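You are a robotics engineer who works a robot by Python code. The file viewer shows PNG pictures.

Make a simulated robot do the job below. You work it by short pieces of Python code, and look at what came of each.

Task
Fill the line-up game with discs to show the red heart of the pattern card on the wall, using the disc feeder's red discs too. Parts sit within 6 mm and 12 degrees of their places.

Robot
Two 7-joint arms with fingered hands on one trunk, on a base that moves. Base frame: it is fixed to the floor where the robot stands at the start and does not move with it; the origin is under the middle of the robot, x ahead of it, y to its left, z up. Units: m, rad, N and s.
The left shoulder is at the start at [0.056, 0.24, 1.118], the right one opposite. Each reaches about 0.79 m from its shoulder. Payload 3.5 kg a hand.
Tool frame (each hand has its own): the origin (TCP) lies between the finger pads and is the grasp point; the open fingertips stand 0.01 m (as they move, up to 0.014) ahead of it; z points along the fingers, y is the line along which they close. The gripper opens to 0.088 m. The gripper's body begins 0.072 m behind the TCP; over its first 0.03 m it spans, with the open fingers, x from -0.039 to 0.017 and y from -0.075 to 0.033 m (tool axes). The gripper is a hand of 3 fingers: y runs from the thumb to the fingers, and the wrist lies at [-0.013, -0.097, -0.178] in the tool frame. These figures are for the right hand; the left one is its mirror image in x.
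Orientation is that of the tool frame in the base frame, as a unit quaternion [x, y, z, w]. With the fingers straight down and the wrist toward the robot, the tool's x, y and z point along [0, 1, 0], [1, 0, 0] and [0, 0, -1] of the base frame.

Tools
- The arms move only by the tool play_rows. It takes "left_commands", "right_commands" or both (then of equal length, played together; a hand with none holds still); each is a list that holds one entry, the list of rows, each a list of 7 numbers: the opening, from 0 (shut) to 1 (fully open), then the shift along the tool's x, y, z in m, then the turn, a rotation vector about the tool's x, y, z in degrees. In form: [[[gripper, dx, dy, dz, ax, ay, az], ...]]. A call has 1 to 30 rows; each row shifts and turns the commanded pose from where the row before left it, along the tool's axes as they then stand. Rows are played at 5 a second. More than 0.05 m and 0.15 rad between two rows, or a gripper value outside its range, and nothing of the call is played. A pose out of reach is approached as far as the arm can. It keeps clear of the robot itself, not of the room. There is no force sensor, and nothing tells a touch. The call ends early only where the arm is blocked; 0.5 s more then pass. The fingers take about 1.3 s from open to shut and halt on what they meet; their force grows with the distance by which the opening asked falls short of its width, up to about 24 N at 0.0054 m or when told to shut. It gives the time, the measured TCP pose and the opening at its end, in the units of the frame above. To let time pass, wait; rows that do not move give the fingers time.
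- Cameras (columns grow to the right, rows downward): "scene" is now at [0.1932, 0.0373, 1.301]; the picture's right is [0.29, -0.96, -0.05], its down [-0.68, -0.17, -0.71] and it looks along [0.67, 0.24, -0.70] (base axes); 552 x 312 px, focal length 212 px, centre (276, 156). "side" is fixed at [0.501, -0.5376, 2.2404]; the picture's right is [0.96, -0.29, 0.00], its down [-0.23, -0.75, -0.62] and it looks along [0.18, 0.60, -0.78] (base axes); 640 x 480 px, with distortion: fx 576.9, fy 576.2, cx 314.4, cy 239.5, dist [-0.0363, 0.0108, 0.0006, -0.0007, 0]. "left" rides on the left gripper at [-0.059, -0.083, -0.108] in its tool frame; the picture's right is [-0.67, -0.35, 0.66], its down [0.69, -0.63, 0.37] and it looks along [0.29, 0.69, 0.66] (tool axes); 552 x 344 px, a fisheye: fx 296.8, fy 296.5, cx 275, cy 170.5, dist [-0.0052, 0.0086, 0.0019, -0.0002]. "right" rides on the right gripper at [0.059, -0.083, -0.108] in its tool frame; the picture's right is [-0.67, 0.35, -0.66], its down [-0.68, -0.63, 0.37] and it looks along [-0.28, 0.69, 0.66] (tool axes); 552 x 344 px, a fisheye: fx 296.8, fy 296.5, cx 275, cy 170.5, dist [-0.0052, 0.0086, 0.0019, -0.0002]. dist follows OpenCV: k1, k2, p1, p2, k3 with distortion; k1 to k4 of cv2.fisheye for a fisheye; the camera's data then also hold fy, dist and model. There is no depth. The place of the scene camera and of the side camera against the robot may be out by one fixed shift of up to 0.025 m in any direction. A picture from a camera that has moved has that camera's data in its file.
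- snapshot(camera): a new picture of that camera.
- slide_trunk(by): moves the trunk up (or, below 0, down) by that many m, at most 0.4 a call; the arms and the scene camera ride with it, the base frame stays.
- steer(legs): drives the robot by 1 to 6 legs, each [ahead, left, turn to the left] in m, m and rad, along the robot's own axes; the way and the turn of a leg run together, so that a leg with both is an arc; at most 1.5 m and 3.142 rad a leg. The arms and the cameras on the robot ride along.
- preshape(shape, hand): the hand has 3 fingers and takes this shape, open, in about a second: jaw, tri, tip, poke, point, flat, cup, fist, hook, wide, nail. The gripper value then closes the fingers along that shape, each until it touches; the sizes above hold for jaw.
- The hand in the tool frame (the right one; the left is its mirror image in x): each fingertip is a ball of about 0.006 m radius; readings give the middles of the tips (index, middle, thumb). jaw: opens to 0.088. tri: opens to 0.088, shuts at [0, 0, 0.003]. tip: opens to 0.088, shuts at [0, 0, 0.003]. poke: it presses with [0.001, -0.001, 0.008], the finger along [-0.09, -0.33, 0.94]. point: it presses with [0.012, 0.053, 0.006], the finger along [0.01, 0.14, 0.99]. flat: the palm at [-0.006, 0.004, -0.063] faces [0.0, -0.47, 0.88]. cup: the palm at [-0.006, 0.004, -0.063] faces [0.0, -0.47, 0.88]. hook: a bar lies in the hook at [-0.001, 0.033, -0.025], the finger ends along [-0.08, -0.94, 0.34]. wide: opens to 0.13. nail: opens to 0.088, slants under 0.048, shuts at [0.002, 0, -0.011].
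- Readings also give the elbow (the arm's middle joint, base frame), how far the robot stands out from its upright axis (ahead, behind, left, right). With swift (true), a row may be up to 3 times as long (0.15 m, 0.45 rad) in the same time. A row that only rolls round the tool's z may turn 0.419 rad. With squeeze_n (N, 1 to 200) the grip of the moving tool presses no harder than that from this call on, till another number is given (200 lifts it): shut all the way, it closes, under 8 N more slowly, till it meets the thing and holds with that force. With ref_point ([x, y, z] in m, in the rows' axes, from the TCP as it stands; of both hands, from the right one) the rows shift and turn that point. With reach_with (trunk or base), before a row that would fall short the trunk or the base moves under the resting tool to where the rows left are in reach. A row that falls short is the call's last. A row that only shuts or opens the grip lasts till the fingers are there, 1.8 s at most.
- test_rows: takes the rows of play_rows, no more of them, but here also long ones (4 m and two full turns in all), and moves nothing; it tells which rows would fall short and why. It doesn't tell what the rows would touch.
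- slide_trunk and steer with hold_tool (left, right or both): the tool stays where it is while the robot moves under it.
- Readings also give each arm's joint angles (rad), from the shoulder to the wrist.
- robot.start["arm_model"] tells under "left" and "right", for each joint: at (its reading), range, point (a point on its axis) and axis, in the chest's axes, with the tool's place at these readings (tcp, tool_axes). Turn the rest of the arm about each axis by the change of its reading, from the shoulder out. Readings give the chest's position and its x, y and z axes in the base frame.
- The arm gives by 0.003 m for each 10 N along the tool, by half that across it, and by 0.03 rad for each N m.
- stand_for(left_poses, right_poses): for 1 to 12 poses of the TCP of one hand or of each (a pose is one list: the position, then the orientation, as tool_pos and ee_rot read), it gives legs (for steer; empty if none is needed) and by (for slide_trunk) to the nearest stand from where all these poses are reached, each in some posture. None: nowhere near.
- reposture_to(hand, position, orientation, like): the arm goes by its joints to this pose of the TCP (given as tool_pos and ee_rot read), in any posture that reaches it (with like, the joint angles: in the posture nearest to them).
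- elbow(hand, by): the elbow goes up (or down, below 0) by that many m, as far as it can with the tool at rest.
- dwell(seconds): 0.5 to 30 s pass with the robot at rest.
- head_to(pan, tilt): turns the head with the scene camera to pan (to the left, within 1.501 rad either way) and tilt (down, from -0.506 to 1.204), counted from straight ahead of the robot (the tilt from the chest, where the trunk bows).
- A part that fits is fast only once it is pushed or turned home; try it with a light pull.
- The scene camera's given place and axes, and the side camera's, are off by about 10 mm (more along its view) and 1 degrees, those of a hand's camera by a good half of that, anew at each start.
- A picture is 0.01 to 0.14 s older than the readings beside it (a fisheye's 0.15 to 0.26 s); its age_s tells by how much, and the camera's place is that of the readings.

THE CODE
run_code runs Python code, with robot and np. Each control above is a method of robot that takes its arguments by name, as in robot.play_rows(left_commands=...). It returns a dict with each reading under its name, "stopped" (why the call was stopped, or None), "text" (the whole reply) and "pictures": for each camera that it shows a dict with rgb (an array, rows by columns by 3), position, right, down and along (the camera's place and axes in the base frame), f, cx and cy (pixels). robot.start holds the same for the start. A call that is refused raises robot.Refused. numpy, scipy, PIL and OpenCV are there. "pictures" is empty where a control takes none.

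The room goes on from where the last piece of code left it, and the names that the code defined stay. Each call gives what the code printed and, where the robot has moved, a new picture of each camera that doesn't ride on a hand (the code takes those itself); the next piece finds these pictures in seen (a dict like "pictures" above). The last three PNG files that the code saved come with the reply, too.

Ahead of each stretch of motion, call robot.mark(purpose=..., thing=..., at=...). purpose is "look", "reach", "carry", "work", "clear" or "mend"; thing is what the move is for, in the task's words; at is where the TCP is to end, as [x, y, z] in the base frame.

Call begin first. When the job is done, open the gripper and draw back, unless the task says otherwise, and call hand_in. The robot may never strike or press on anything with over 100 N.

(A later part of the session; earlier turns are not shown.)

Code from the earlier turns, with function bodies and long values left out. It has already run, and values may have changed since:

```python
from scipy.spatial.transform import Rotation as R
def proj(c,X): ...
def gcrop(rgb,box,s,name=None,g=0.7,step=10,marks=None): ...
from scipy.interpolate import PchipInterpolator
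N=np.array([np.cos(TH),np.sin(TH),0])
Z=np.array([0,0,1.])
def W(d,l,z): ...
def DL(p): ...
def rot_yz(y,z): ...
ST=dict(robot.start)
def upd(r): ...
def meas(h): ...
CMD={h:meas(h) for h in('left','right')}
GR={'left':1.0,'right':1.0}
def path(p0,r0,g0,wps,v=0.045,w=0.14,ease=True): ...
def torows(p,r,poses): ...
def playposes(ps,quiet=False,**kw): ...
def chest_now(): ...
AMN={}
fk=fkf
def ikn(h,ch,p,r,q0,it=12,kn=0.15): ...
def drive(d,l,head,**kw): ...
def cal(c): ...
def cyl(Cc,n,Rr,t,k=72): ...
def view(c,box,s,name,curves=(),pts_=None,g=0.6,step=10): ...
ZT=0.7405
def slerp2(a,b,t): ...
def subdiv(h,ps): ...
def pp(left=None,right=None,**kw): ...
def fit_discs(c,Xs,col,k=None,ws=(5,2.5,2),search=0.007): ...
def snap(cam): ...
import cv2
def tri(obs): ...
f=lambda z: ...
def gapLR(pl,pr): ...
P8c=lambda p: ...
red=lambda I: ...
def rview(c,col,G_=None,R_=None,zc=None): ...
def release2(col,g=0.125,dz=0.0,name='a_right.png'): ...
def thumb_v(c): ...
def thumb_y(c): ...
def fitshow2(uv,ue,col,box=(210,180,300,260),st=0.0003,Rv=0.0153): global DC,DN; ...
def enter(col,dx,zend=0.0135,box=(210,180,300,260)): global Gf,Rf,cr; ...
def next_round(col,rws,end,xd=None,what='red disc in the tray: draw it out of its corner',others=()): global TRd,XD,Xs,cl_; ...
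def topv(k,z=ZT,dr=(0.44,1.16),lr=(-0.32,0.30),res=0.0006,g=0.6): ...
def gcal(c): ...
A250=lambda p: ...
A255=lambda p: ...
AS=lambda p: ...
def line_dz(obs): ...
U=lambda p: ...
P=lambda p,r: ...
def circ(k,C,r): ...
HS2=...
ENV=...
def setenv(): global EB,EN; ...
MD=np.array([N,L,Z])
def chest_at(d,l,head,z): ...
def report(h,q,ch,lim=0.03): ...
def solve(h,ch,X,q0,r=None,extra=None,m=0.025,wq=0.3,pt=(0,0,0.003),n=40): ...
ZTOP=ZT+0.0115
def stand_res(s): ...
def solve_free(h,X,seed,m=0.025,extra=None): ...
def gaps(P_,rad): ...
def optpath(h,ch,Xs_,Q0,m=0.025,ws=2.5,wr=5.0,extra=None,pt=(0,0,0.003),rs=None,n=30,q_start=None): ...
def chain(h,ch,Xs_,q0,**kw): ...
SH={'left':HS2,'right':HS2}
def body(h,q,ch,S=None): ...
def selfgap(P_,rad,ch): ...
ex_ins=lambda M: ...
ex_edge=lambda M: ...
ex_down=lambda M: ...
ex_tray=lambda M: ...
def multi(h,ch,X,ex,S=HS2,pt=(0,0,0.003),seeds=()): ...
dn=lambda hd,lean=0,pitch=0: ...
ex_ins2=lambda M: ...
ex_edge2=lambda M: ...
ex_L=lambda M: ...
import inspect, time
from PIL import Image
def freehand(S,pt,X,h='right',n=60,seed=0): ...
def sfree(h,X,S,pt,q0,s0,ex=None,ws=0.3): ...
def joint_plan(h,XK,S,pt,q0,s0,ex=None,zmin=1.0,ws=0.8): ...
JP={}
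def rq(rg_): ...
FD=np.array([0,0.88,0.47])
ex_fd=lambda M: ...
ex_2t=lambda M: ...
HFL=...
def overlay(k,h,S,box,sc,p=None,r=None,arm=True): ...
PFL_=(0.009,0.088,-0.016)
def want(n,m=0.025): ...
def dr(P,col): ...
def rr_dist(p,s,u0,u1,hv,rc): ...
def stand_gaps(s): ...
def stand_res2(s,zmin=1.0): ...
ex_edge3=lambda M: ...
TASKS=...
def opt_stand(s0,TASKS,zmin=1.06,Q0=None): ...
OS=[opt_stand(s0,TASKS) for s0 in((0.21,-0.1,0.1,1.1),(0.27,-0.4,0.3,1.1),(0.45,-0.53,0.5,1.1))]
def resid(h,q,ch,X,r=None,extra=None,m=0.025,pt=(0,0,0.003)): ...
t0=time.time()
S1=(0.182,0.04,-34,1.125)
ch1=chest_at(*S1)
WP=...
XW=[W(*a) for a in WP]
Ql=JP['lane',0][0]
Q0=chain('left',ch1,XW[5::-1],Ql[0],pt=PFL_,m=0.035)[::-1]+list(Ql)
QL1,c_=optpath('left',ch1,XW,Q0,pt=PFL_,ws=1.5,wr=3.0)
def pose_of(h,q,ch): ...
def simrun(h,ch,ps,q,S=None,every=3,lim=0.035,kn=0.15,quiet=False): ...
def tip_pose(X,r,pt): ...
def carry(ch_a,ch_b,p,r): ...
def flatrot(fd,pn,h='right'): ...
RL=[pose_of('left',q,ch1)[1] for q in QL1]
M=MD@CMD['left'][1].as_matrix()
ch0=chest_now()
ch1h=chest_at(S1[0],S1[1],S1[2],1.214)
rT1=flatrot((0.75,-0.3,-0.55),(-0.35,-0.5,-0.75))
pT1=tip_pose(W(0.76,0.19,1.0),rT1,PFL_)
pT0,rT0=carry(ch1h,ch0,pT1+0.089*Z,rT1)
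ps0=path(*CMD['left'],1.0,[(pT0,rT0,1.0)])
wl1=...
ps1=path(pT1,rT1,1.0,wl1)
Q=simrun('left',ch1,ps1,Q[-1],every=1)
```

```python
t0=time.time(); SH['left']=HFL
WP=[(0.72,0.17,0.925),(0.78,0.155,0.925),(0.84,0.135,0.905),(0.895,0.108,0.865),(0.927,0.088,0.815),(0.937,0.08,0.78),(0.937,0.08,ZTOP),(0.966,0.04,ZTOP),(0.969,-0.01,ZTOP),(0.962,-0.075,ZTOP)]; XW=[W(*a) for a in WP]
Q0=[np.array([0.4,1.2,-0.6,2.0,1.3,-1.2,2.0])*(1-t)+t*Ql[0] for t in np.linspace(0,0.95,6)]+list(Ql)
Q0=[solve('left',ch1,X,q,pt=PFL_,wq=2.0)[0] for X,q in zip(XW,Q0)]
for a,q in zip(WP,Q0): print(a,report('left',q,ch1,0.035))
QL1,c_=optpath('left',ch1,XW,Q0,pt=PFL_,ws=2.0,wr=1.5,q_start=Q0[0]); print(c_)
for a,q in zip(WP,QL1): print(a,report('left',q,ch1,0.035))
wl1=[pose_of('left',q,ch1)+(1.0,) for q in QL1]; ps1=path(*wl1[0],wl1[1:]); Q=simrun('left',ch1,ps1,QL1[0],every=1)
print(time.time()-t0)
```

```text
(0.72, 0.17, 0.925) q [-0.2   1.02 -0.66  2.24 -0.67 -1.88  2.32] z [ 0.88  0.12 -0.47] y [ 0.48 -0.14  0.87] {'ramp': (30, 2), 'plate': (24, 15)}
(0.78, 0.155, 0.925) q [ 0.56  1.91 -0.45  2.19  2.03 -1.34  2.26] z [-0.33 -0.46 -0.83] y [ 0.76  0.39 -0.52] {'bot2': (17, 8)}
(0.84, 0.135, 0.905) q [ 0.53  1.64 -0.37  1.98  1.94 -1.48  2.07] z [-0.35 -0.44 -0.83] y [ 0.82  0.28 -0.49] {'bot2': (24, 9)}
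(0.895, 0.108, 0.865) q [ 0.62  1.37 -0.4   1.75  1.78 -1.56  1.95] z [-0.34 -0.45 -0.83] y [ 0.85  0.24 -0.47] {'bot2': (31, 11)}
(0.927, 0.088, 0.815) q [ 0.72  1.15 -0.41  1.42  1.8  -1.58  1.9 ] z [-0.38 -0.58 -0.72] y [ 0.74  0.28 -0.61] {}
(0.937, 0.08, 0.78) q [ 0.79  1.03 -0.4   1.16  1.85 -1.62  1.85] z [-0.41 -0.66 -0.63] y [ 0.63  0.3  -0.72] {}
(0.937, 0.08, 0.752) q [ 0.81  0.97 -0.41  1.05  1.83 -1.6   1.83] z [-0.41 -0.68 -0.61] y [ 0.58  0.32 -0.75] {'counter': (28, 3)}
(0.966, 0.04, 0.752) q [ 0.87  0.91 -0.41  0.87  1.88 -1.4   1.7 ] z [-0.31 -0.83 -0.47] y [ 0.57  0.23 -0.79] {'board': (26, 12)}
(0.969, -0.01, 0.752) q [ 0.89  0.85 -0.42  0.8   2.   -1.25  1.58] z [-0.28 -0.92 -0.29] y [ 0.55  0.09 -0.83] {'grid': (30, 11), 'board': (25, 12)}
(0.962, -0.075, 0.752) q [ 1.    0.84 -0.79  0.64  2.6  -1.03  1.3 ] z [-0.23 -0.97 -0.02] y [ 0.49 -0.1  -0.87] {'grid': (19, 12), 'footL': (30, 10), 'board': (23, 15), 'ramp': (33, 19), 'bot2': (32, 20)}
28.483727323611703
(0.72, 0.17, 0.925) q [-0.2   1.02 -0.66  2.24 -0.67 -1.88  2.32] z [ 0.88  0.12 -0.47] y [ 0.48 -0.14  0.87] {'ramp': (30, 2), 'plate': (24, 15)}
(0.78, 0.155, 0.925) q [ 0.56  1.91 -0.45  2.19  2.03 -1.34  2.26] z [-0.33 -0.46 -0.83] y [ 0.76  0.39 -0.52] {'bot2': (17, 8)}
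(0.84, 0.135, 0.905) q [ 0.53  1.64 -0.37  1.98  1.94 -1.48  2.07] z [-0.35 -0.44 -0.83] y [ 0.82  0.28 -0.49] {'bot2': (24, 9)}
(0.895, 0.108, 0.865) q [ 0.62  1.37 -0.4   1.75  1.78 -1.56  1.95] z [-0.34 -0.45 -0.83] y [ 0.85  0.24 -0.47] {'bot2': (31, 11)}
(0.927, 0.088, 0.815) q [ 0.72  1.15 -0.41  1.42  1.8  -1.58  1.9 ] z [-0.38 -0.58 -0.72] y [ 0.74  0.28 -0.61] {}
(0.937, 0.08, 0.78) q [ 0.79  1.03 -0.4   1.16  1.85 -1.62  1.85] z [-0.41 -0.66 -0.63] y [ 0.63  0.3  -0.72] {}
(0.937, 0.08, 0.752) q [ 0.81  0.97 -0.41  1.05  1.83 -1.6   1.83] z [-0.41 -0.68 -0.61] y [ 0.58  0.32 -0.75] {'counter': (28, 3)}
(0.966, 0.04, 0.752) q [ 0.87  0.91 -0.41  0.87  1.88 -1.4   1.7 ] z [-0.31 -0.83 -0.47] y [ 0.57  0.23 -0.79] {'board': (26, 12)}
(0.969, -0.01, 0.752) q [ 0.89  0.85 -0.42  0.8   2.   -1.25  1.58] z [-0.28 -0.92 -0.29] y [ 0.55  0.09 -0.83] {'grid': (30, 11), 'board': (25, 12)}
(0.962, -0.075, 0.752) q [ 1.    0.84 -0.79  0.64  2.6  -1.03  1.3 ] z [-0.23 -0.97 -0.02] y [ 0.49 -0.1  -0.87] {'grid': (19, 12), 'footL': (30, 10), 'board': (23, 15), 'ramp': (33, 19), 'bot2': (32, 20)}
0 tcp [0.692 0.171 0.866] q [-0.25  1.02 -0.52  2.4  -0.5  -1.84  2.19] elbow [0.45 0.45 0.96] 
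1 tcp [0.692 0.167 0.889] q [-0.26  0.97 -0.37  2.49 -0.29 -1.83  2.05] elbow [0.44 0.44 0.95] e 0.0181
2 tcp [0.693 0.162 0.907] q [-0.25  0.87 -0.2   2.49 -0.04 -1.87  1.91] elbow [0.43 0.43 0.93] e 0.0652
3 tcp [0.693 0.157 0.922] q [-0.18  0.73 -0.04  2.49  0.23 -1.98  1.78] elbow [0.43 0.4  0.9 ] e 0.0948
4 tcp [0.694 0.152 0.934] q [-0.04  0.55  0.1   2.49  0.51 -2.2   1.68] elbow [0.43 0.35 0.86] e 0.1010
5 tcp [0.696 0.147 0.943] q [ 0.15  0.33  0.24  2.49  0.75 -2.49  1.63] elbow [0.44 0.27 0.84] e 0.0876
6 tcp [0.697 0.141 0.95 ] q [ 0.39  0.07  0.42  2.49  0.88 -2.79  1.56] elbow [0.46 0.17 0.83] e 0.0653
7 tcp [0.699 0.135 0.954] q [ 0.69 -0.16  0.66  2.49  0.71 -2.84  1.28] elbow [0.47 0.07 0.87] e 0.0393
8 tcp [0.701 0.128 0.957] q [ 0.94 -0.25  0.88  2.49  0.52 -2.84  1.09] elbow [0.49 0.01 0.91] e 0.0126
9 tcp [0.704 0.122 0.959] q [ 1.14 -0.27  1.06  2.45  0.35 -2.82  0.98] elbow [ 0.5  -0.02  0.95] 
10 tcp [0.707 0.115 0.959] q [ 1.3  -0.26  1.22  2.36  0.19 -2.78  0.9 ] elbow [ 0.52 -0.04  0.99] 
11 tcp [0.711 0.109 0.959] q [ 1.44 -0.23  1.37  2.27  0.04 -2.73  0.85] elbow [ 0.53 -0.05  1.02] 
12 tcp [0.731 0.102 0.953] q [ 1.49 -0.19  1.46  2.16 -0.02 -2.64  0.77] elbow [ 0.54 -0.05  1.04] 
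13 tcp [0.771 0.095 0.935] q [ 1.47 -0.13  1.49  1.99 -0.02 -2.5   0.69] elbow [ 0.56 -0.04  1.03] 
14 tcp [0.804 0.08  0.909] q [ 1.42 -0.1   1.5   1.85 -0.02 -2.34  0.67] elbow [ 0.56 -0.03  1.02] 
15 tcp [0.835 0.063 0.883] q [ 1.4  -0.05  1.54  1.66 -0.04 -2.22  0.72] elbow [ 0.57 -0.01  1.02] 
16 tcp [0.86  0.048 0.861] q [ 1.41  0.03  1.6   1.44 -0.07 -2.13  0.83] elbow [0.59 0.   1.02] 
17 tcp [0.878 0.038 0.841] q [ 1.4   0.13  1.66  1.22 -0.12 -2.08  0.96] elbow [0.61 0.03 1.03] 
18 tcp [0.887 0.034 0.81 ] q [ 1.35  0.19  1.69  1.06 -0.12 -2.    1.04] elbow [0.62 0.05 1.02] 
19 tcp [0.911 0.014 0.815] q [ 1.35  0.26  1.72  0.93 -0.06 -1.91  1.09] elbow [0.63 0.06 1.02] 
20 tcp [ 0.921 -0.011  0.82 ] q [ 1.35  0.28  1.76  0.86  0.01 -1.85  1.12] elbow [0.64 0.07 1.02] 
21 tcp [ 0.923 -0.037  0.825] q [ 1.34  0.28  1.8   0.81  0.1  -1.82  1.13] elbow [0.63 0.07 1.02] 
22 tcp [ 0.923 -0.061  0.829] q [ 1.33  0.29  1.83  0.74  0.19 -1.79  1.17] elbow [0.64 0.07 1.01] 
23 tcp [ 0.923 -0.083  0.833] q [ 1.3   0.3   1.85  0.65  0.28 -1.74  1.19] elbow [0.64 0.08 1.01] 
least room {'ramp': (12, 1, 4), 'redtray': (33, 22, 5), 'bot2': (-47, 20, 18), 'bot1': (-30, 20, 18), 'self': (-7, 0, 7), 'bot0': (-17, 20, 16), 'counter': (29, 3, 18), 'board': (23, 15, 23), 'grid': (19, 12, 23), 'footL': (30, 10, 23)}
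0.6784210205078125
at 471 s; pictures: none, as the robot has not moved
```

```python
SH['left']=HFL
qT=solve('left',ch1,W(0.81,0.165,0.925),QL1[2],pt=PFL_,wq=2.0,m=0.04)[0]; print(report('left',qT,ch1,0.05))
def jpath(h,ch,Qs,gs,n=6,v=0.045,w=0.14):
    "poses along straight lines in joint space"
    Qs=np.array(Qs,float); s=np.r_[0,np.cumsum(np.linalg.norm(np.diff(Qs,axis=0),axis=1))]; f=PchipInterpolator(s,Qs); ss=np.linspace(0,s[-1],300); P_=[pose_of(h,q,ch) for q in f(ss)]
    dc=[max(np.linalg.norm(a[0]-b[0])/v,(a[1].inv()*b[1]).magnitude()/w) for a,b in zip(P_[:-1],P_[1:])]; c=np.r_[0,np.cumsum(dc)]; n=int(np.ceil(c[-1])); t=np.interp(np.linspace(0,c[-1],n+1)[1:],c,ss)
    return [pose_of(h,f(a),ch)+(float(np.interp(a,s,gs)),) for a in t]
qL0=np.array(ST['left_joint angles']); psL=jpath('left',ch0,[qL0,qT],[1,1]); Q=simrun('left',ch0,psL,qL0,HFL,every=2); qT2=Q[-1]
wl1=[pose_of('left',q,ch1)+(1.0,) for q in QL1[3:]]; ps1=path(*pose_of('left',qT,ch1),1.0,wl1); Q=simrun('left',ch1,ps1,qT2,every=1)
def sweep(h,q,S,a,b,n=9,lim=0.06):
    SH[h]=S
    for t in np.linspace(0,1,n):
        s=np.array(a)*(1-t)+t*np.array(b); tw,Rw,P_,rad=body(h,q,chest_at(*s)); G=gaps(P_,rad); print(s.round(2),{EN[j]:(int(G[:,j].min()*1000),int(G[:,j].argmin())) for j in range(len(EN)) if G[:,j].min()<lim},stand_gaps([s[0],s[1],s[2]/100,1]).round(2))
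sweep('left',qT2,HFL,(0.189,0.178,0,1.214),S1[:3]+(1.214,))
```

```text
q [ 0.51  1.8  -0.36  2.03  2.11 -1.51  2.12] z [-0.39 -0.41 -0.83] y [ 0.77  0.35 -0.53] {'ramp': (40, 0), 'bot2': (39, 9)}
0 tcp [0.539 0.382 0.831] q [ 0.45  1.07 -1.22  2.31  0.28 -1.53  2.09] elbow [0.33 0.66 1.06] 
2 tcp [0.559 0.455 0.838] q [ 0.45  1.2  -1.04  2.26  0.62 -1.53  2.09] elbow [0.32 0.68 1.1 ] 
4 tcp [0.572 0.517 0.868] q [ 0.48  1.34 -0.89  2.2   0.98 -1.53  2.11] elbow [0.32 0.7  1.14] 
6 tcp [0.581 0.557 0.923] q [ 0.53  1.52 -0.77  2.15  1.35 -1.49  2.12] elbow [0.31 0.71 1.2 ] 
8 tcp [0.59  0.571 1.002] q [ 0.61  1.7  -0.67  2.09  1.75 -1.45  2.11] elbow [0.29 0.71 1.26] 
10 tcp [0.593 0.56  1.088] q [ 0.7   1.84 -0.58  2.04  2.11 -1.45  2.09] elbow [0.27 0.71 1.3 ] 
least room {'self': (25, 0, 0), 'machine': (27, 1, 5)}
0 tcp [0.77  0.102 0.937] q [ 0.71  1.7  -0.6   1.95  1.99 -1.45  2.06] elbow [0.6  0.4  1.16] 
1 tcp [0.798 0.084 0.913] q [ 0.73  1.57 -0.61  1.84  1.88 -1.43  1.99] elbow [0.61 0.38 1.13] 
2 tcp [0.826 0.068 0.89 ] q [ 0.75  1.44 -0.63  1.7   1.82 -1.39  1.91] elbow [0.62 0.37 1.1 ] 
3 tcp [0.852 0.052 0.869] q [ 0.8   1.32 -0.65  1.5   1.86 -1.4   1.87] elbow [0.64 0.34 1.07] 
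4 tcp [0.871 0.042 0.85 ] q [ 0.85  1.21 -0.66  1.31  1.92 -1.42  1.83] elbow [0.65 0.32 1.06] 
5 tcp [0.883 0.036 0.825] q [ 0.88  1.12 -0.67  1.12  1.97 -1.45  1.79] elbow [0.65 0.29 1.04] 
6 tcp [0.895 0.028 0.812] q [ 0.87  1.05 -0.63  1.01  1.98 -1.4   1.75] elbow [0.65 0.28 1.02] 
7 tcp [0.916 0.006 0.817] q [ 0.91  0.97 -0.57  0.88  1.98 -1.34  1.68] elbow [0.65 0.26 1.02] 
8 tcp [ 0.921 -0.017  0.821] q [ 0.9   0.91 -0.5   0.83  2.   -1.29  1.62] elbow [0.65 0.24 1.  ] 
9 tcp [ 0.923 -0.041  0.825] q [ 0.89  0.84 -0.42  0.78  2.02 -1.24  1.57] elbow [0.65 0.23 0.99] 
10 tcp [ 0.923 -0.063  0.829] q [ 0.9   0.77 -0.33  0.72  2.06 -1.23  1.52] elbow [0.64 0.21 0.98] 
11 tcp [ 0.923 -0.083  0.833] q [ 0.91  0.7  -0.24  0.64  2.09 -1.22  1.46] elbow [0.64 0.2  0.98] 
least room {'bot2': (23, 20, 11), 'counter': (34, 3, 5), 'board': (23, 15, 11), 'grid': (19, 12, 11), 'footL': (30, 10, 11), 'ramp': (23, 20, 11)}
[0.19 0.18 0.   1.21] {} [0.16 0.09 0.64 0.77]
[ 0.19  0.16 -4.25  1.21] {} [0.15 0.08 0.63 0.75]
[ 0.19  0.14 -8.5   1.21] {} [0.14 0.07 0.63 0.73]
[  0.19   0.13 -12.75   1.21] {} [0.13 0.06 0.63 0.72]
[  0.19   0.11 -17.     1.21] {} [0.14 0.06 0.63 0.7 ]
[  0.18   0.09 -21.25   1.21] {} [0.14 0.05 0.64 0.68]
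[  0.18   0.07 -25.5    1.21] {} [0.15 0.04 0.64 0.66]
[  0.18   0.06 -29.75   1.21] {} [0.15 0.04 0.64 0.65]
[  0.18   0.04 -34.     1.21] {} [0.14 0.04 0.63 0.63]
at 471 s; pictures: none, as the robot has not moved
```

```python
n=len(psL); psL2=[(p+0.035*np.sin(np.pi*(i+1)/n)*Z,r_,g) for i,(p,r_,g) in enumerate(psL)]; Q=simrun('left',ch0,psL2,qL0,HFL,every=3,lim=0.05); qT2=Q[-1]
p0,r0=CMD['right']; rTR=dn(-5,-12,-22); print((MD@r0.as_matrix()).round(2),(MD@rTR.as_matrix()).round(2))
rTR=rot_yz(W(0.9,0.1,0.42),W(0.4,0.25,-0.88))
wr=[(p0+0.03*Z-0.003*N,r0,0.17,0.02),(W(0.79,-0.075,0.99),slerp2(r0,rTR,0.3),0.12),(W(0.62,-0.12,1.0),rTR,0.05)]
psR=path(p0,r0,GR['right'],wr); Q=simrun('right',ch0,psR,ST['right_joint angles'],HS2,every=2,lim=0.05); qRT=Q[-1]
sweep('right',qRT,HS2,(0.189,0.178,0,1.214),S1[:3]+(1.214,),4); sweep('right',qRT,HS2,S1[:3]+(1.125,),(0.235,-0.34,42,1.125),7)
print(DL(pose_of('right',qRT,chest_at(0.235,-0.34,42,1.125))[0]))
```

```text
0 tcp [0.539 0.382 0.84 ] q [ 0.46  1.08 -1.2   2.34  0.31 -1.55  2.09] elbow [0.33 0.66 1.07] 
3 tcp [0.566 0.488 0.882] q [ 0.49  1.32 -0.91  2.3   0.91 -1.59  2.11] elbow [0.32 0.7  1.14] 
6 tcp [0.581 0.557 0.955] q [ 0.57  1.58 -0.74  2.18  1.46 -1.53  2.12] elbow [0.31 0.71 1.22] 
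9 tcp [0.592 0.568 1.055] q [ 0.68  1.79 -0.62  2.06  1.97 -1.46  2.1 ] elbow [0.28 0.71 1.29] 
10 tcp [0.593 0.56  1.088] q [ 0.71  1.85 -0.59  2.04  2.11 -1.45  2.09] elbow [0.27 0.71 1.3 ] 
least room {'self': (29, 0, 0), 'machine': (27, 1, 5)}
[[ 0.03  0.99  0.1 ]
 [ 0.97 -0.05  0.26]
 [ 0.26  0.09 -0.96]] [[ 0.16  0.93  0.34]
 [ 0.97 -0.08 -0.24]
 [-0.19  0.37 -0.91]]
0 tcp [ 0.854 -0.05   0.962] q [ 0.99  0.78 -0.73  1.24  1.2  -1.05  0.97] elbow [ 0.48 -0.22  1.11] 
2 tcp [ 0.813 -0.066  0.987] q [ 0.87  0.95 -0.68  1.54  1.15 -1.06  1.07] elbow [ 0.44 -0.26  1.11] 
4 tcp [ 0.737 -0.092  0.995] q [ 0.6   1.17 -0.57  1.92  1.   -0.94  1.18] elbow [ 0.36 -0.32  1.12] 
6 tcp [ 0.66  -0.112  0.999] q [ 0.22  1.35 -0.35  2.2   0.74 -0.75  1.28] elbow [ 0.28 -0.35  1.14] 
7 tcp [ 0.62 -0.12  1.  ] q [-0.06  1.4  -0.18  2.31  0.57 -0.65  1.34] elbow [ 0.24 -0.36  1.15] 
least room {'grid': (22, 1, 0)}
[0.19 0.18 0.   1.21] {} [0.16 0.09 0.64 0.77]
[  0.19   0.13 -11.33   1.21] {} [0.14 0.07 0.63 0.72]
[  0.18   0.09 -22.67   1.21] {} [0.15 0.05 0.64 0.68]
[  0.18   0.04 -34.     1.21] {} [0.14 0.04 0.63 0.63]
[  0.18   0.04 -34.     1.12] {} [0.14 0.04 0.63 0.63]
[  0.19  -0.02 -21.33   1.12] {} [0.1  0.04 0.59 0.57]
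[ 0.2  -0.09 -8.67  1.12] {} [0.06 0.06 0.53 0.5 ]
[ 0.21 -0.15  4.    1.12] {} [0.03 0.06 0.48 0.44]
[ 0.22 -0.21 16.67  1.12] {} [0.02 0.04 0.43 0.38]
[ 0.23 -0.28 29.33  1.12] {} [0.02 0.04 0.4  0.31]
[ 0.24 -0.34 42.    1.12] {} [0.04 0.05 0.38 0.25]
[ 0.7602 -0.2722  0.8703]
at 471 s; pictures: none, as the robot has not moved
```

```python
def tested(ps):
    n=max(len(v) for v in ps.values()); ps={h:v+[v[-1]]*(n-len(v)) for h,v in ps.items()}; ii=np.linspace(0,n-1,min(n,30)).astype(int)
    t=robot.test_rows(**{h+'_commands':[torows(*CMD[h],[ps[h][i] for i in ii])] for h in ps}); ok='every row is in reach' in t['text'] and 'short' not in t['text']
    if not ok: print('NOT PLAYED:',t['text'])
    return ok
ps={'left':subdiv('left',psL2),'right':psR}
if tested(ps):
    robot.mark(purpose='reach',thing='red disc behind the game',at=[float(a) for a in psL2[-1][0]])
    playposes(ps); print(ST['left_fingertips'],DL(ST['left_elbow']),DL(ST['right_elbow']),ST['chest position'])
```

```text
left n 11 t 474.6 dlz [0.5944 0.5608 1.0865] err mm [ 1.1  1.2 -1.4] deg [-0.36  0.27 -0.04] open 0.0 j [ 0.84  1.86 -0.74  2.06  2.11 -1.43  2.09]
right n 11 t 474.6 dlz [ 0.6192 -0.1197  0.9999] err mm [-0.8  0.3 -0.1] deg [ 0.06  0.11 -0.23] open 0.0043 j [-0.08  1.38 -0.15  2.31  0.61 -0.64  1.28]
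[[-0.0101, 0.0809, -0.0207], [0.009, 0.0885, -0.0177], [-0.0345, 0.0479, -0.0401]] [0.2744 0.7059 1.3058] [ 0.2334 -0.3544  1.1449] [0.13, 0.2218, 1.2127]
at 475 s; pictures: scene, side
```

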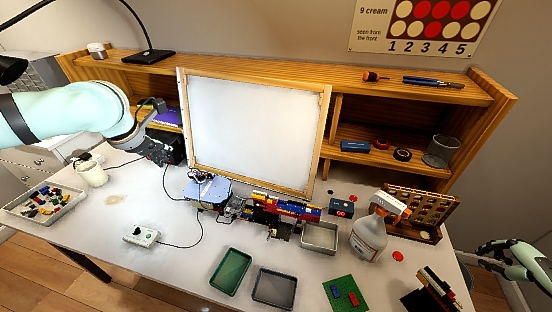

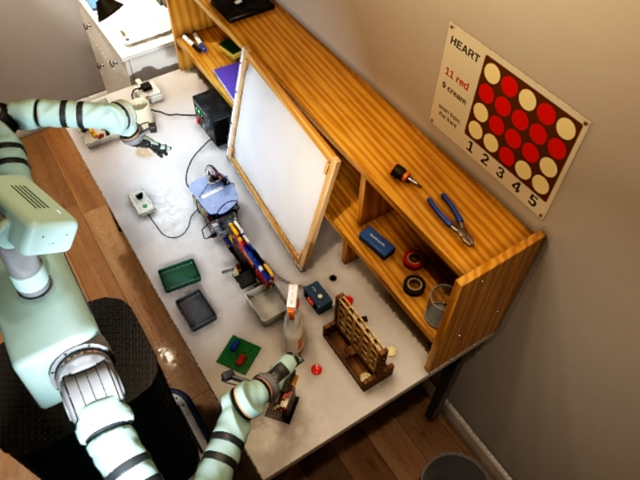

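```python
HFL[0,:3]=[-0.009,0.0885,-0.0177]; HFL[1,:3]=[0.0101,0.0809,-0.0207]; HFL[2,:3]=[-0.009,0.069,-0.031]; HFL[3,:3]=[-0.009,0.046,-0.045]; HFL[4,:3]=[0.009,0.056,-0.037]; HFL[7,:3]=[0.0345,0.0479,-0.0401]; PFL=tuple(HFL[0,:3]); PFL_=(0.009,0.0885,-0.0177)
cmdrel={h:(ch0[1].inv().apply(CMD[h][0]-chest_now()[0])) for h in CMD}
r=drive(*S1[:3]); print(r['text'][:60],ST['chest position'])
SH['left']=HFL; print(report('left',np.array(ST['left_joint angles']),chest_at(S1[0],S1[1],S1[2],1.125),0.06))
```

```text
leg [ 0.034 -0.136 -0.595] None now [0.1819 0.0423 0.    ] -33.53464944418634
clock: 477.1
left_tool_pos: [0.6705, 0.3234, 1.0847]
left_ee [0.1615, 0.0913, 1.2135]
q [ 0.84  1.86 -0.74  2.06  2.11 -1.43  2.09] z [-0.38 -0.4  -0.83] y [ 0.77  0.36 -0.53] {'ramp': (41, 0), 'bot2': (40, 9)}
at 477 s; pictures: scene, side
```

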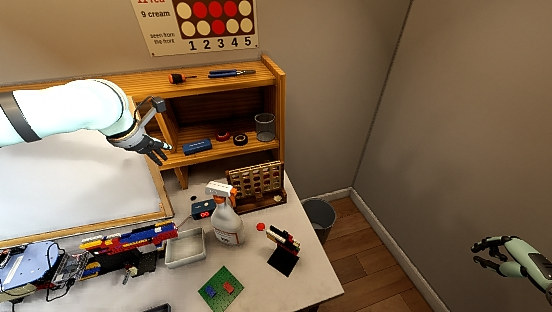

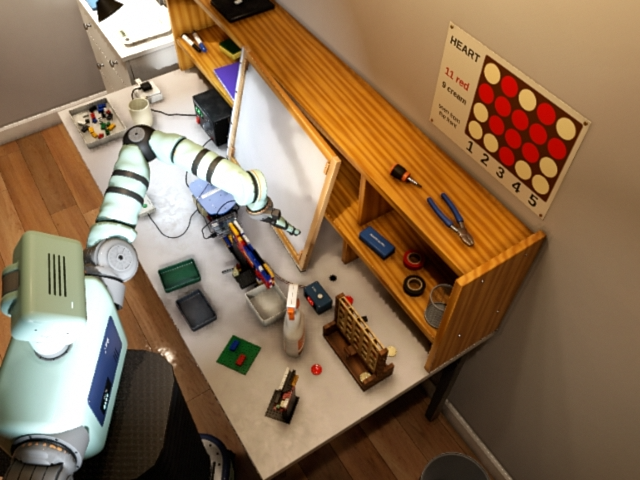

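```python
r=upd(robot.slide_trunk(by=-0.088)); 
for h in CMD: CMD[h]=meas(h)
ch1=chest_now(); print(r['stopped'],DL(ch1[0]),ch1[1].as_euler('ZYX',degrees=True),DL(chest_at(*S1)[0]),{h:DL(CMD[h][0]) for h in CMD},ST['left_joint angles'])
def envdraw(k,names,sc=2,g=0.6,box=None,extra=()):
    box=box or(0,0,k['rgb'].shape[1],k['rgb'].shape[0]); im=gcrop(k['rgb'],box,sc,None,g=g,step=0); cs=list(extra)
    for nm in names:
        b=np.array(ENV[nm],float); b[1]=np.clip(b[1],-0.5,0.6)
        for ax in range(3):
            o=[i for i in range(3) if i!=ax]
            for i in(0,1):
                for j in(0,1):
                    P_=np.zeros((30,3)); P_[:,ax]=np.linspace(*b[ax],30); P_[:,o[0]]=b[o[0],i]; P_[:,o[1]]=b[o[1],j]; cs.append(P_@MD)
    for P_ in cs:
        P_=P_[((P_-k['position'])@k['along'])>0.25*np.linalg.norm(P_-k['position'],axis=1)]
        if len(P_)>1: cv2.polylines(im,[(((proj(k,P_)-box[:2]+0.5)*sc)*16).astype(np.int32)],False,(0,255,0),1,cv2.LINE_AA,4)
    return im
c=snap('left'); X3=W(0.937,0.08,ZT+0.0031)
Image.fromarray(envdraw(cal(c),['grid','footL','counter','bot0','bot2','ramp','board','bin'],2.4,extra=[cyl(X3,Z,0.0156,0.0062)[1]])).save('a_left.png')
```

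```text
None [0.2033 0.0314 1.1243] [-18.1967   9.7479   0.0123] [0.201  0.0272 1.125 ] {'left': array([0.731 , 0.1384, 0.9993]), 'right': array([ 0.3779, -0.4429,  0.9121])} [0.571, 2.126, -0.494, 2.136, 2.19, -1.169, 1.943]
at 479 s; pictures: scene, side, a_left.png
```

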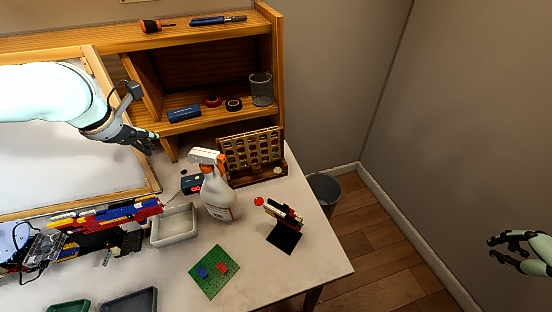

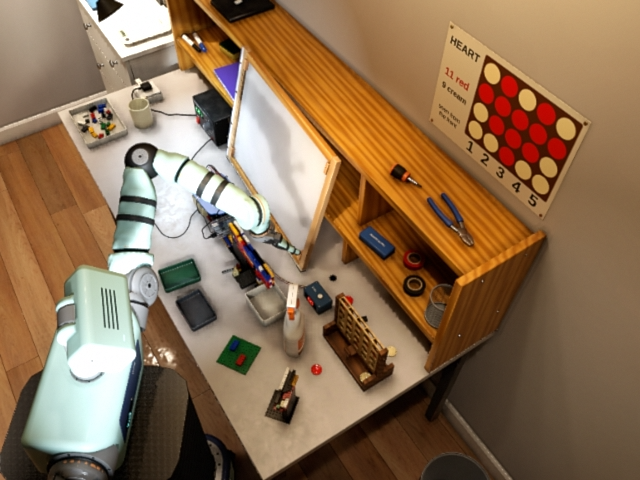

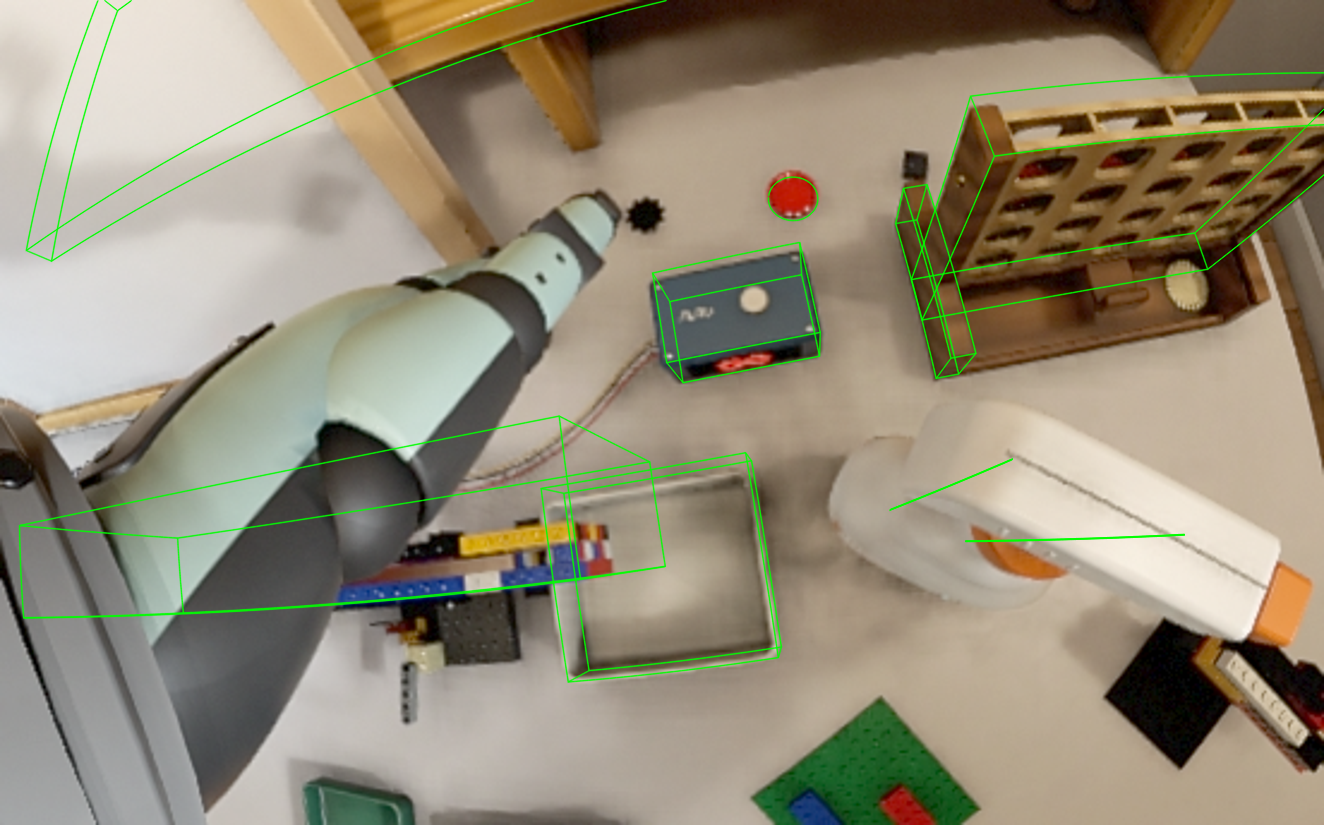

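```python
k=cal(c); Image.fromarray(np.hstack([topv(k,z=ZT+0.003,dr=(0.88,1.02),lr=(-0.06,0.13),res=0.00025),gcrop(c['rgb'],(310,45,400,115),8,None,g=0.6)[:559]][0:1])).save('a_left.png')
gcrop(c['rgb'],(310,45,400,115),10,'a_2.png',g=0.6)
sdp=snap('side'); gcrop(sdp['rgb'],(260,270,340,370),8,'a_3.png',g=0.8)
```

```text
at 479 s; pictures: a_left.png, a_2.png, a_3.png
```

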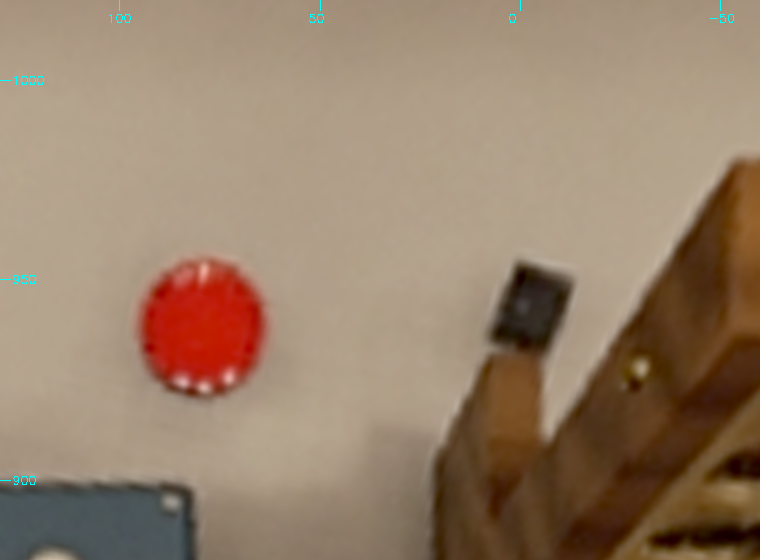

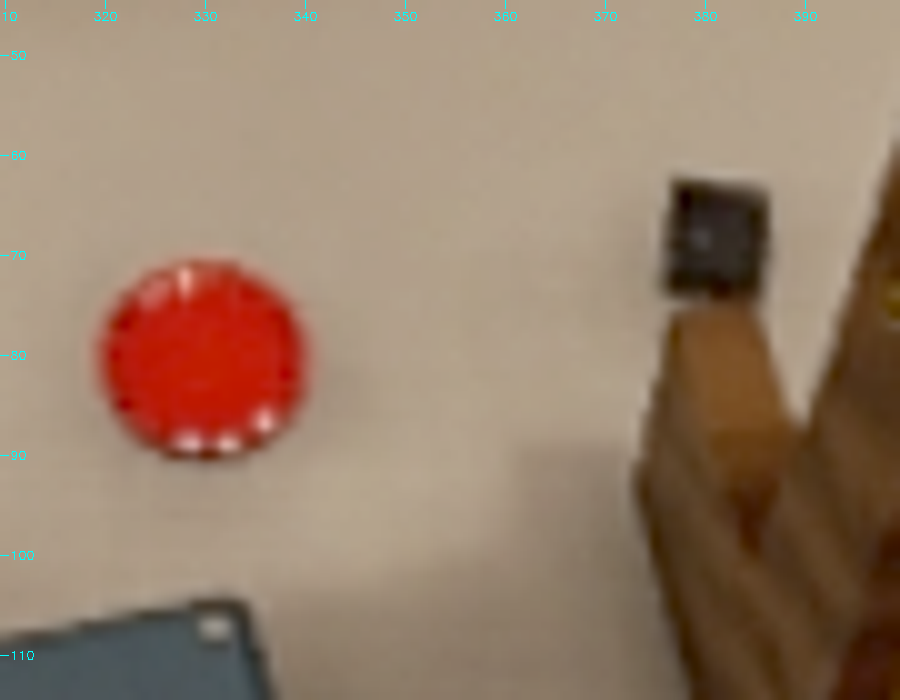

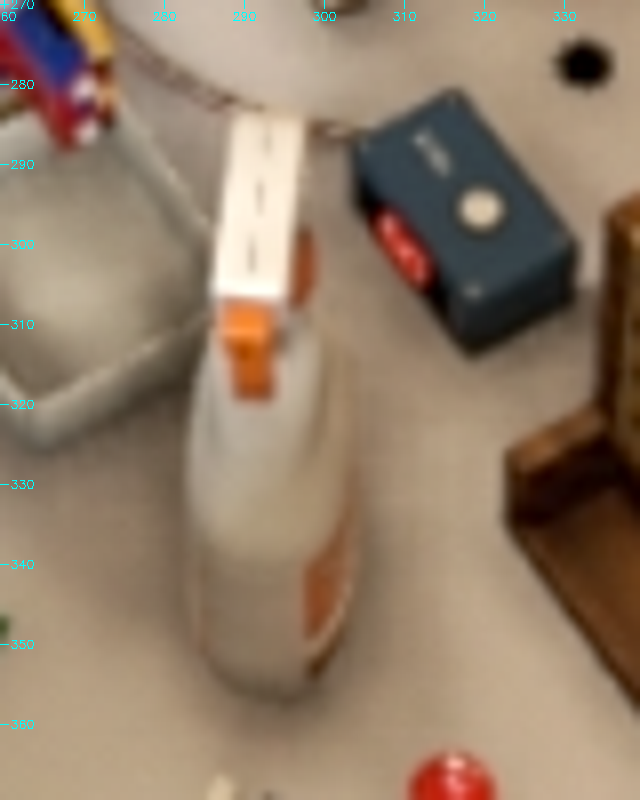

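```python
try: NZ=tri([(k,(541.5,245.5)),(cal(sdp),(290.5,309))]); print(NZ)
except Exception as e: print(e)
WP=[(0.86,0.13,0.915),(0.90,0.105,0.865),(0.927,0.088,0.815),(0.938,0.079,0.775),(0.938,0.079,ZTOP),(0.967,0.04,ZTOP),(0.973,-0.005,ZTOP),(0.964,-0.08,ZTOP)]; XW=[W(*a) for a in WP]
RL=[pose_of('left',q,chest_at(*S1))[1] for q in QL1[2:]]
wl1=[(tip_pose(X,r_,PFL_),r_,1.0) for X,r_ in zip(XW,RL)]
ps1=path(*CMD['left'],1.0,wl1); Q=simrun('left',ch1,ps1,ST['left_joint angles'],HFL,every=1)
```

```text
(array([0.6695, 0.186 , 1.0088]), [[0.2, -0.8], [-0.2, 0.0]])
0 tcp [0.758 0.112 0.975] q [ 0.53  1.75 -0.32  2.01  2.05 -1.5   2.11] elbow [0.58 0.42 1.18] 
1 tcp [0.784 0.09  0.947] q [ 0.65  1.54 -0.39  1.9   1.96 -1.63  2.1 ] elbow [0.61 0.4  1.12] 
2 tcp [0.809 0.076 0.913] q [ 0.67  1.41 -0.44  1.79  1.83 -1.59  2.02] elbow [0.62 0.38 1.09] 
3 tcp [0.834 0.062 0.884] q [ 0.71  1.29 -0.47  1.64  1.78 -1.55  1.95] elbow [0.63 0.36 1.06] 
4 tcp [0.857 0.048 0.862] q [ 0.76  1.19 -0.5   1.44  1.81 -1.53  1.91] elbow [0.64 0.33 1.04] 
5 tcp [0.877 0.037 0.839] q [ 0.82  1.08 -0.52  1.22  1.86 -1.54  1.86] elbow [0.65 0.3  1.03] 
6 tcp [0.887 0.032 0.81 ] q [ 0.85  0.99 -0.52  1.04  1.88 -1.52  1.82] elbow [0.65 0.28 1.01] 
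7 tcp [0.91  0.012 0.815] q [ 0.88  0.92 -0.46  0.91  1.87 -1.44  1.74] elbow [0.65 0.26 1.  ] 
8 tcp [ 0.922 -0.011  0.82 ] q [ 0.9   0.86 -0.39  0.83  1.89 -1.37  1.66] elbow [0.65 0.24 1.  ] 
9 tcp [ 0.926 -0.034  0.825] q [ 0.9   0.79 -0.31  0.76  1.92 -1.31  1.58] elbow [0.65 0.23 0.99] 
10 tcp [ 0.926 -0.061  0.829] q [ 0.91  0.72 -0.24  0.69  1.96 -1.28  1.53] elbow [0.64 0.21 0.98] 
11 tcp [ 0.925 -0.09   0.833] q [ 0.94  0.64 -0.16  0.59  1.99 -1.25  1.46] elbow [0.64 0.19 0.97] 
least room {'bot2': (14, 20, 11), 'counter': (31, 3, 6), 'board': (22, 15, 11), 'grid': (17, 12, 11), 'ramp': (27, 20, 10), 'footL': (30, 10, 11)}
at 479 s; pictures: none, as the robot has not moved
```

```python
ENV['nozzle']=[[0.69,0.72],[-0.005,0.03],[0.96,1.02]]; setenv(); INF=np.array([0.029 if n.startswith('bot') else 0 for n in EN])
def tipW(h,i=1): p,r=meas(h); return p+r.apply(np.array(ST[h+'_fingertips'][i]))
def room(h,S,lim=0.04): SH[h]=S; print(report(h,np.array(ST[h+'_joint angles']),chest_now(),lim),'elbow',DL(ST[h+'_elbow']).round(3))
w=wl1[:3]+[(wl1[3][0]-0.008*Z,wl1[3][1],1.0,0.03)]; ps={'left':path(*CMD['left'],1.0,w)}; ps['left']+=ps['left'][-1:]
if tested(ps):
    robot.mark(purpose='reach',thing='red disc behind the game',at=[float(a) for a in w[-1][0]])
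    playposes(ps); room('left',HFL); c=snap('left'); print('tip',DL(tipW('left')),c['tips'])
    k=cal(c); u=proj(k,X3)[0].astype(int); box=(u[0]-50,u[1]-50,u[0]+50,u[1]+50); print(box)
    a=np.linspace(0,6.29,30); tw=tipW('left'); e1=k['right']; e2=k['down']
    Image.fromarray(np.hstack([view(k,box,6,None,g=0.6),view(k,box,6,None,curves=list(cyl(X3,Z,0.0156,0.0062))+[tw+0.006*(np.outer(np.cos(a),e1)+np.outer(np.sin(a),e2))],g=0.6)])).save('a_2.png'); gcrop(c['rgb'],(0,0,552,344),2,'a_left.png',g=0.6,step=50)
```

```text
left n 8 t 481.4 dlz [0.8821 0.0341 0.8212] err mm [ 1.2 -0.8 -0.8] deg [ 0.15 -0.01 -0.27] open 0.0 j [ 0.84  1.06 -0.56  1.15  1.89 -1.51  1.83]
q [ 0.84  1.06 -0.56  1.15  1.89 -1.51  1.83] z [-0.41 -0.66 -0.63] y [ 0.63  0.3  -0.72] {'counter': (33, 3)} elbow [0.644 0.297 1.024]
tip [0.9388 0.0783 0.7659] [[-0.0096  0.0804 -0.0204]
 [ 0.009   0.0885 -0.0177]
 [-0.0345  0.0479 -0.0401]]
(np.int64(162), np.int64(87), np.int64(262), np.int64(187))
at 481 s; pictures: scene, side, a_2.png, a_left.png
```

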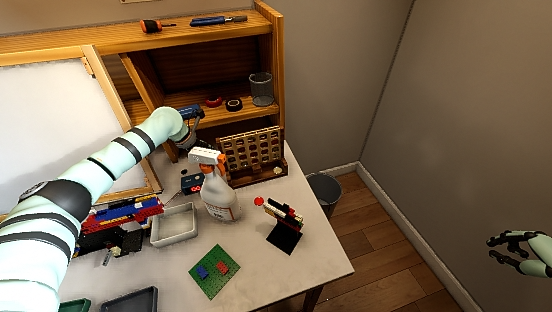

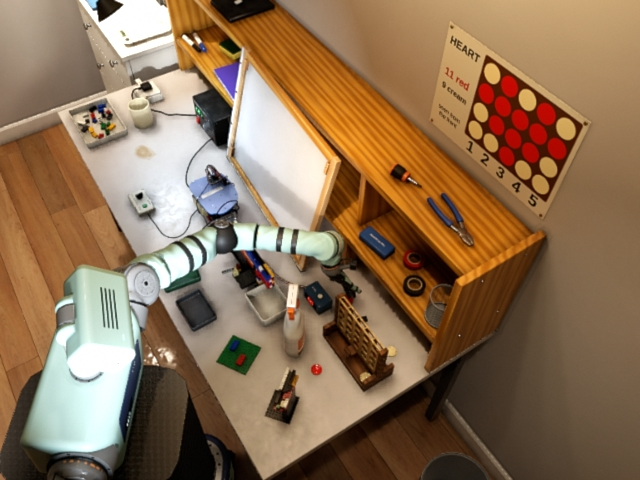

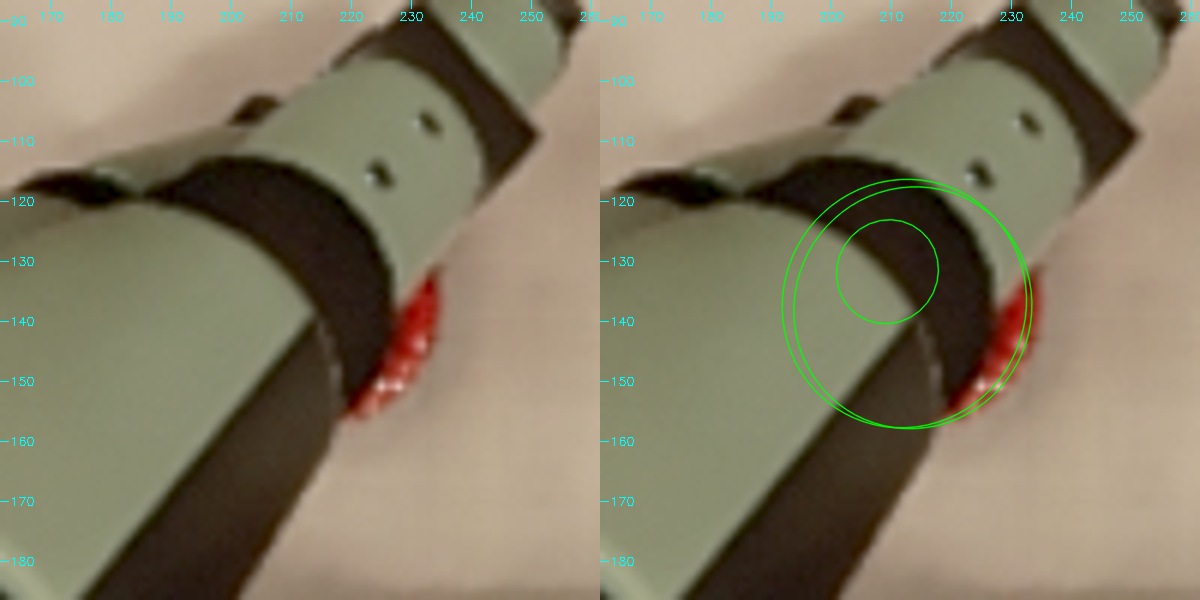

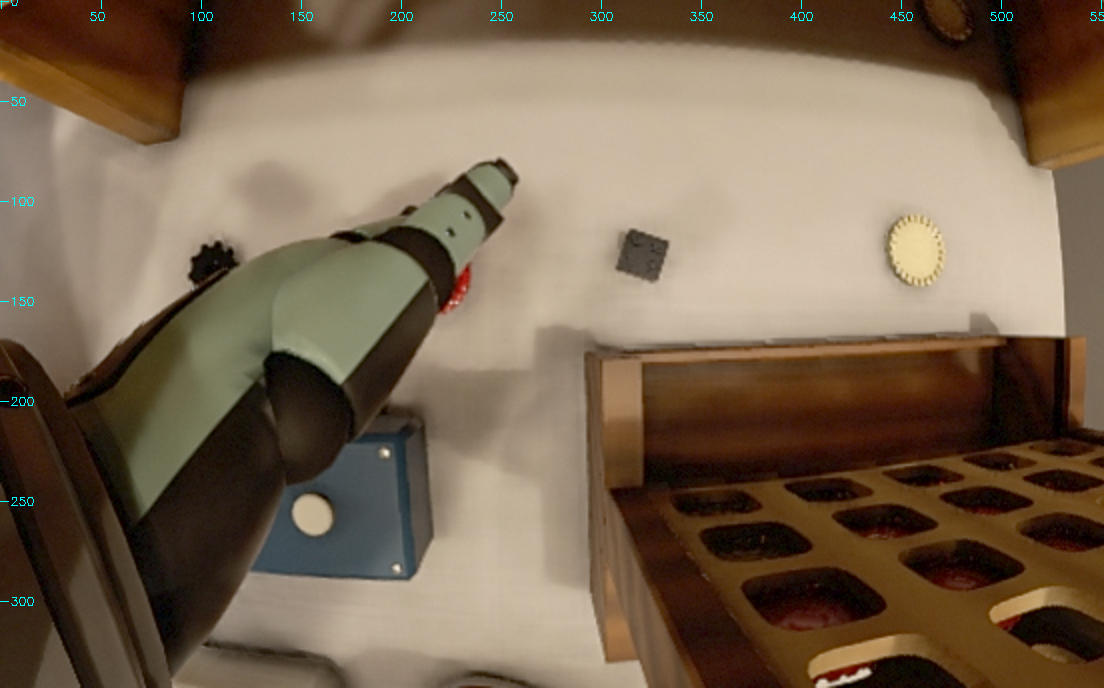

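```python
cLane=c; k=cal(c)
Xs,_=fit_discs(c,[W(0.945,-0.131,ZT+0.0031)],'cream'); print('cream3',DL(Xs[0]))
Image.fromarray(topv(k,z=ZT+0.003,dr=(0.88,1.11),lr=(-0.28,0.05),res=0.0003,g=0.45)).save('a_2.png')
eL=tipW('left')-(CMD['left'][0]+CMD['left'][1].apply(PFL_)); print('tip error',DL(eL)*1000)
def tipcmd(h,d,l,z,r,pt,e,g): return (W(d,l,z)-r.apply(pt)-e,r,g)
ZC=ZT+0.0122
pl=[tipcmd('left',0.9385,0.078,ZC+0.003,RL[4],PFL_,eL,1.0)]+[tipcmd('left',0.9385,0.078,ZC-0.002,RL[4],PFL_,eL,1.0)]*2
robot.mark(purpose='reach',thing='red disc behind the game',at=[float(a) for a in pl[-1][0]])
pp(left=pl); print('tip',DL(tipW('left')),ST['left_fingertips'])
```

```text
cream3 [ 0.9445 -0.1328  0.7436]
tip error [ 0.8085 -0.7049 -1.1106]
left n 3 t 482.5 dlz [0.8863 0.0325 0.8099] err mm [ 1.2 -0.1  0.4] deg [-0.6   0.27  0.02] open 0.0 j [ 0.87  1.03 -0.57  1.08  1.89 -1.52  1.84]
tip [0.9399 0.0778 0.7517] [[-0.0096, 0.0804, -0.0204], [0.008, 0.0894, -0.0163], [-0.0345, 0.0479, -0.0401]]
at 482 s; pictures: scene, side, a_2.png
```

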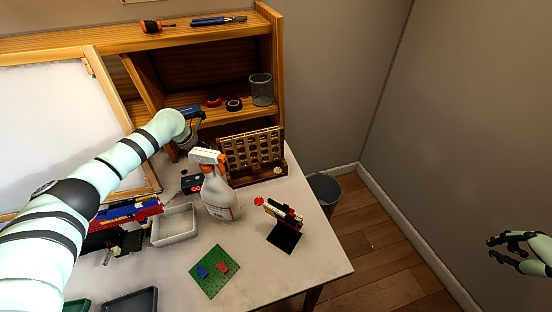

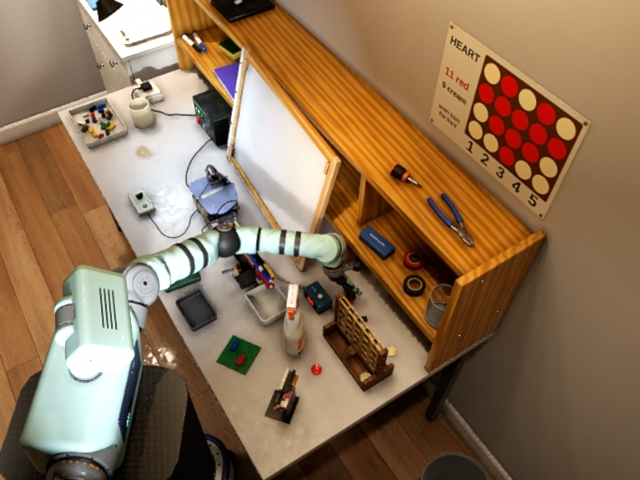

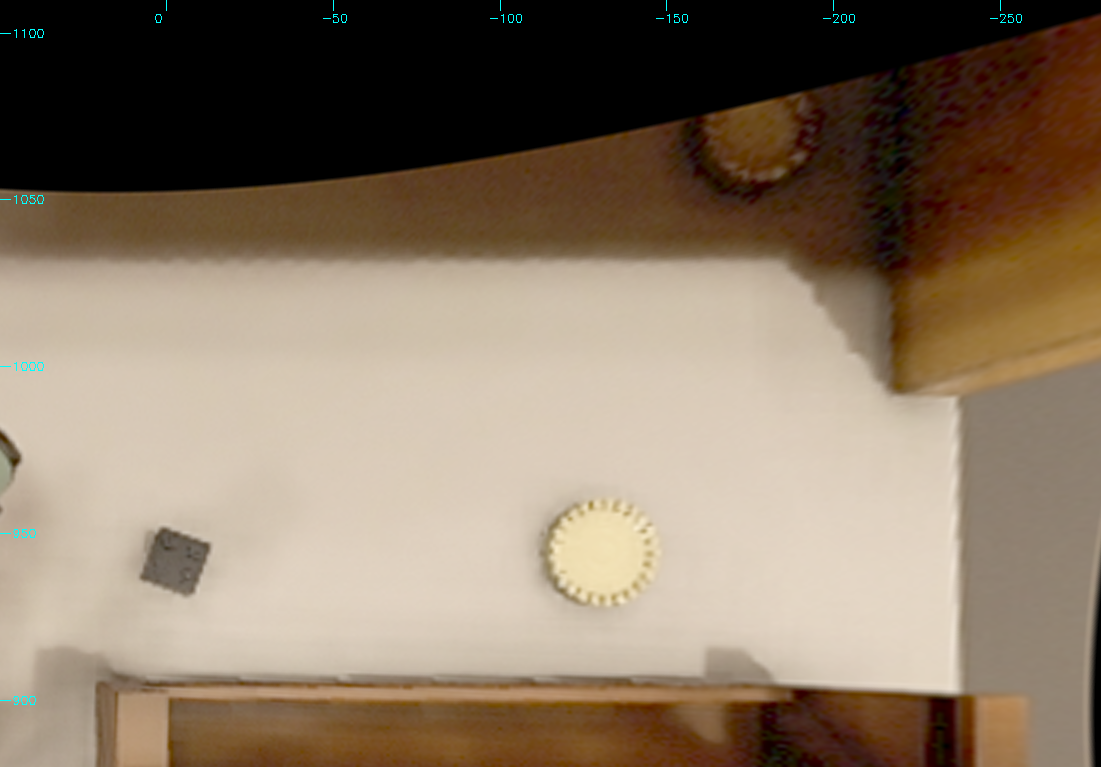

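```python
def tpath(h,pt,wps,v=0.045,w=0.14):
    "as path, for a point that rides with the tool"
    p,r=CMD[h]; return [(a-b.apply(pt),b,g) for a,b,g in path(p+r.apply(pt),r,GR[h],wps,v=v,w=w)]
zz=ZC-0.002
w=[(W(0.966,0.042,zz)-eL,RL[5],1.0),(W(0.974,-0.005,zz)-eL,RL[6],1.0)]; pl=tpath('left',PFL_,w,v=0.018,w=0.1); pl+=pl[-1:]
Q=simrun('left',ch1,pl,ST['left_joint angles'],HFL,every=2)
if tested({'left':pl}):
    robot.mark(purpose='carry',thing='red disc along the back of the game',at=[float(a) for a in pl[-1][0]])
    pp(left=pl); room('left',HFL); c=snap('left'); tw=tipW('left'); print('tip',DL(tw),c['tips'][1])
    k=cal(c); Xg=np.r_[tw[:2],ZT+0.0031]; view(k,(130,60,330,220),5,'a_left.png',curves=list(cyl(Xg,Z,0.0156,0.0062)),g=0.6)
```

```text
0 tcp [0.898 0.024 0.812] q [ 0.88  0.98 -0.53  0.98  1.9  -1.47  1.78] elbow [0.65 0.27 1.01] 
2 tcp [0.917 0.002 0.817] q [ 0.88  0.91 -0.45  0.89  1.89 -1.38  1.71] elbow [0.65 0.26 1.  ] 
4 tcp [ 0.925 -0.02   0.822] q [ 0.9   0.83 -0.36  0.79  1.91 -1.34  1.62] elbow [0.65 0.24 0.99] 
6 tcp [ 0.926 -0.032  0.824] q [ 0.89  0.79 -0.29  0.76  1.9  -1.32  1.59] elbow [0.65 0.23 0.99] 
least room {'board': (22, 12, 6), 'ramp': (33, 19, 6)}
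left n 7 t 484.4 dlz [ 0.9296 -0.0325  0.8254] err mm [ 3.3 -0.2  1.1] deg [-0.48  0.09  0.15] open 0.0 j [ 0.9   0.84 -0.4   0.8   1.97 -1.27  1.6 ]
q [ 0.9   0.84 -0.4   0.8   1.97 -1.27  1.6 ] z [-0.27 -0.91 -0.3 ] y [ 0.56  0.1  -0.82] {'grid': (34, 11), 'board': (22, 9), 'ramp': (39, 19)} elbow [0.65  0.24  0.991]
tip [ 0.9778 -0.0075  0.7537] [ 0.0067  0.0884 -0.0148]
at 484 s; pictures: scene, side, a_left.png
```

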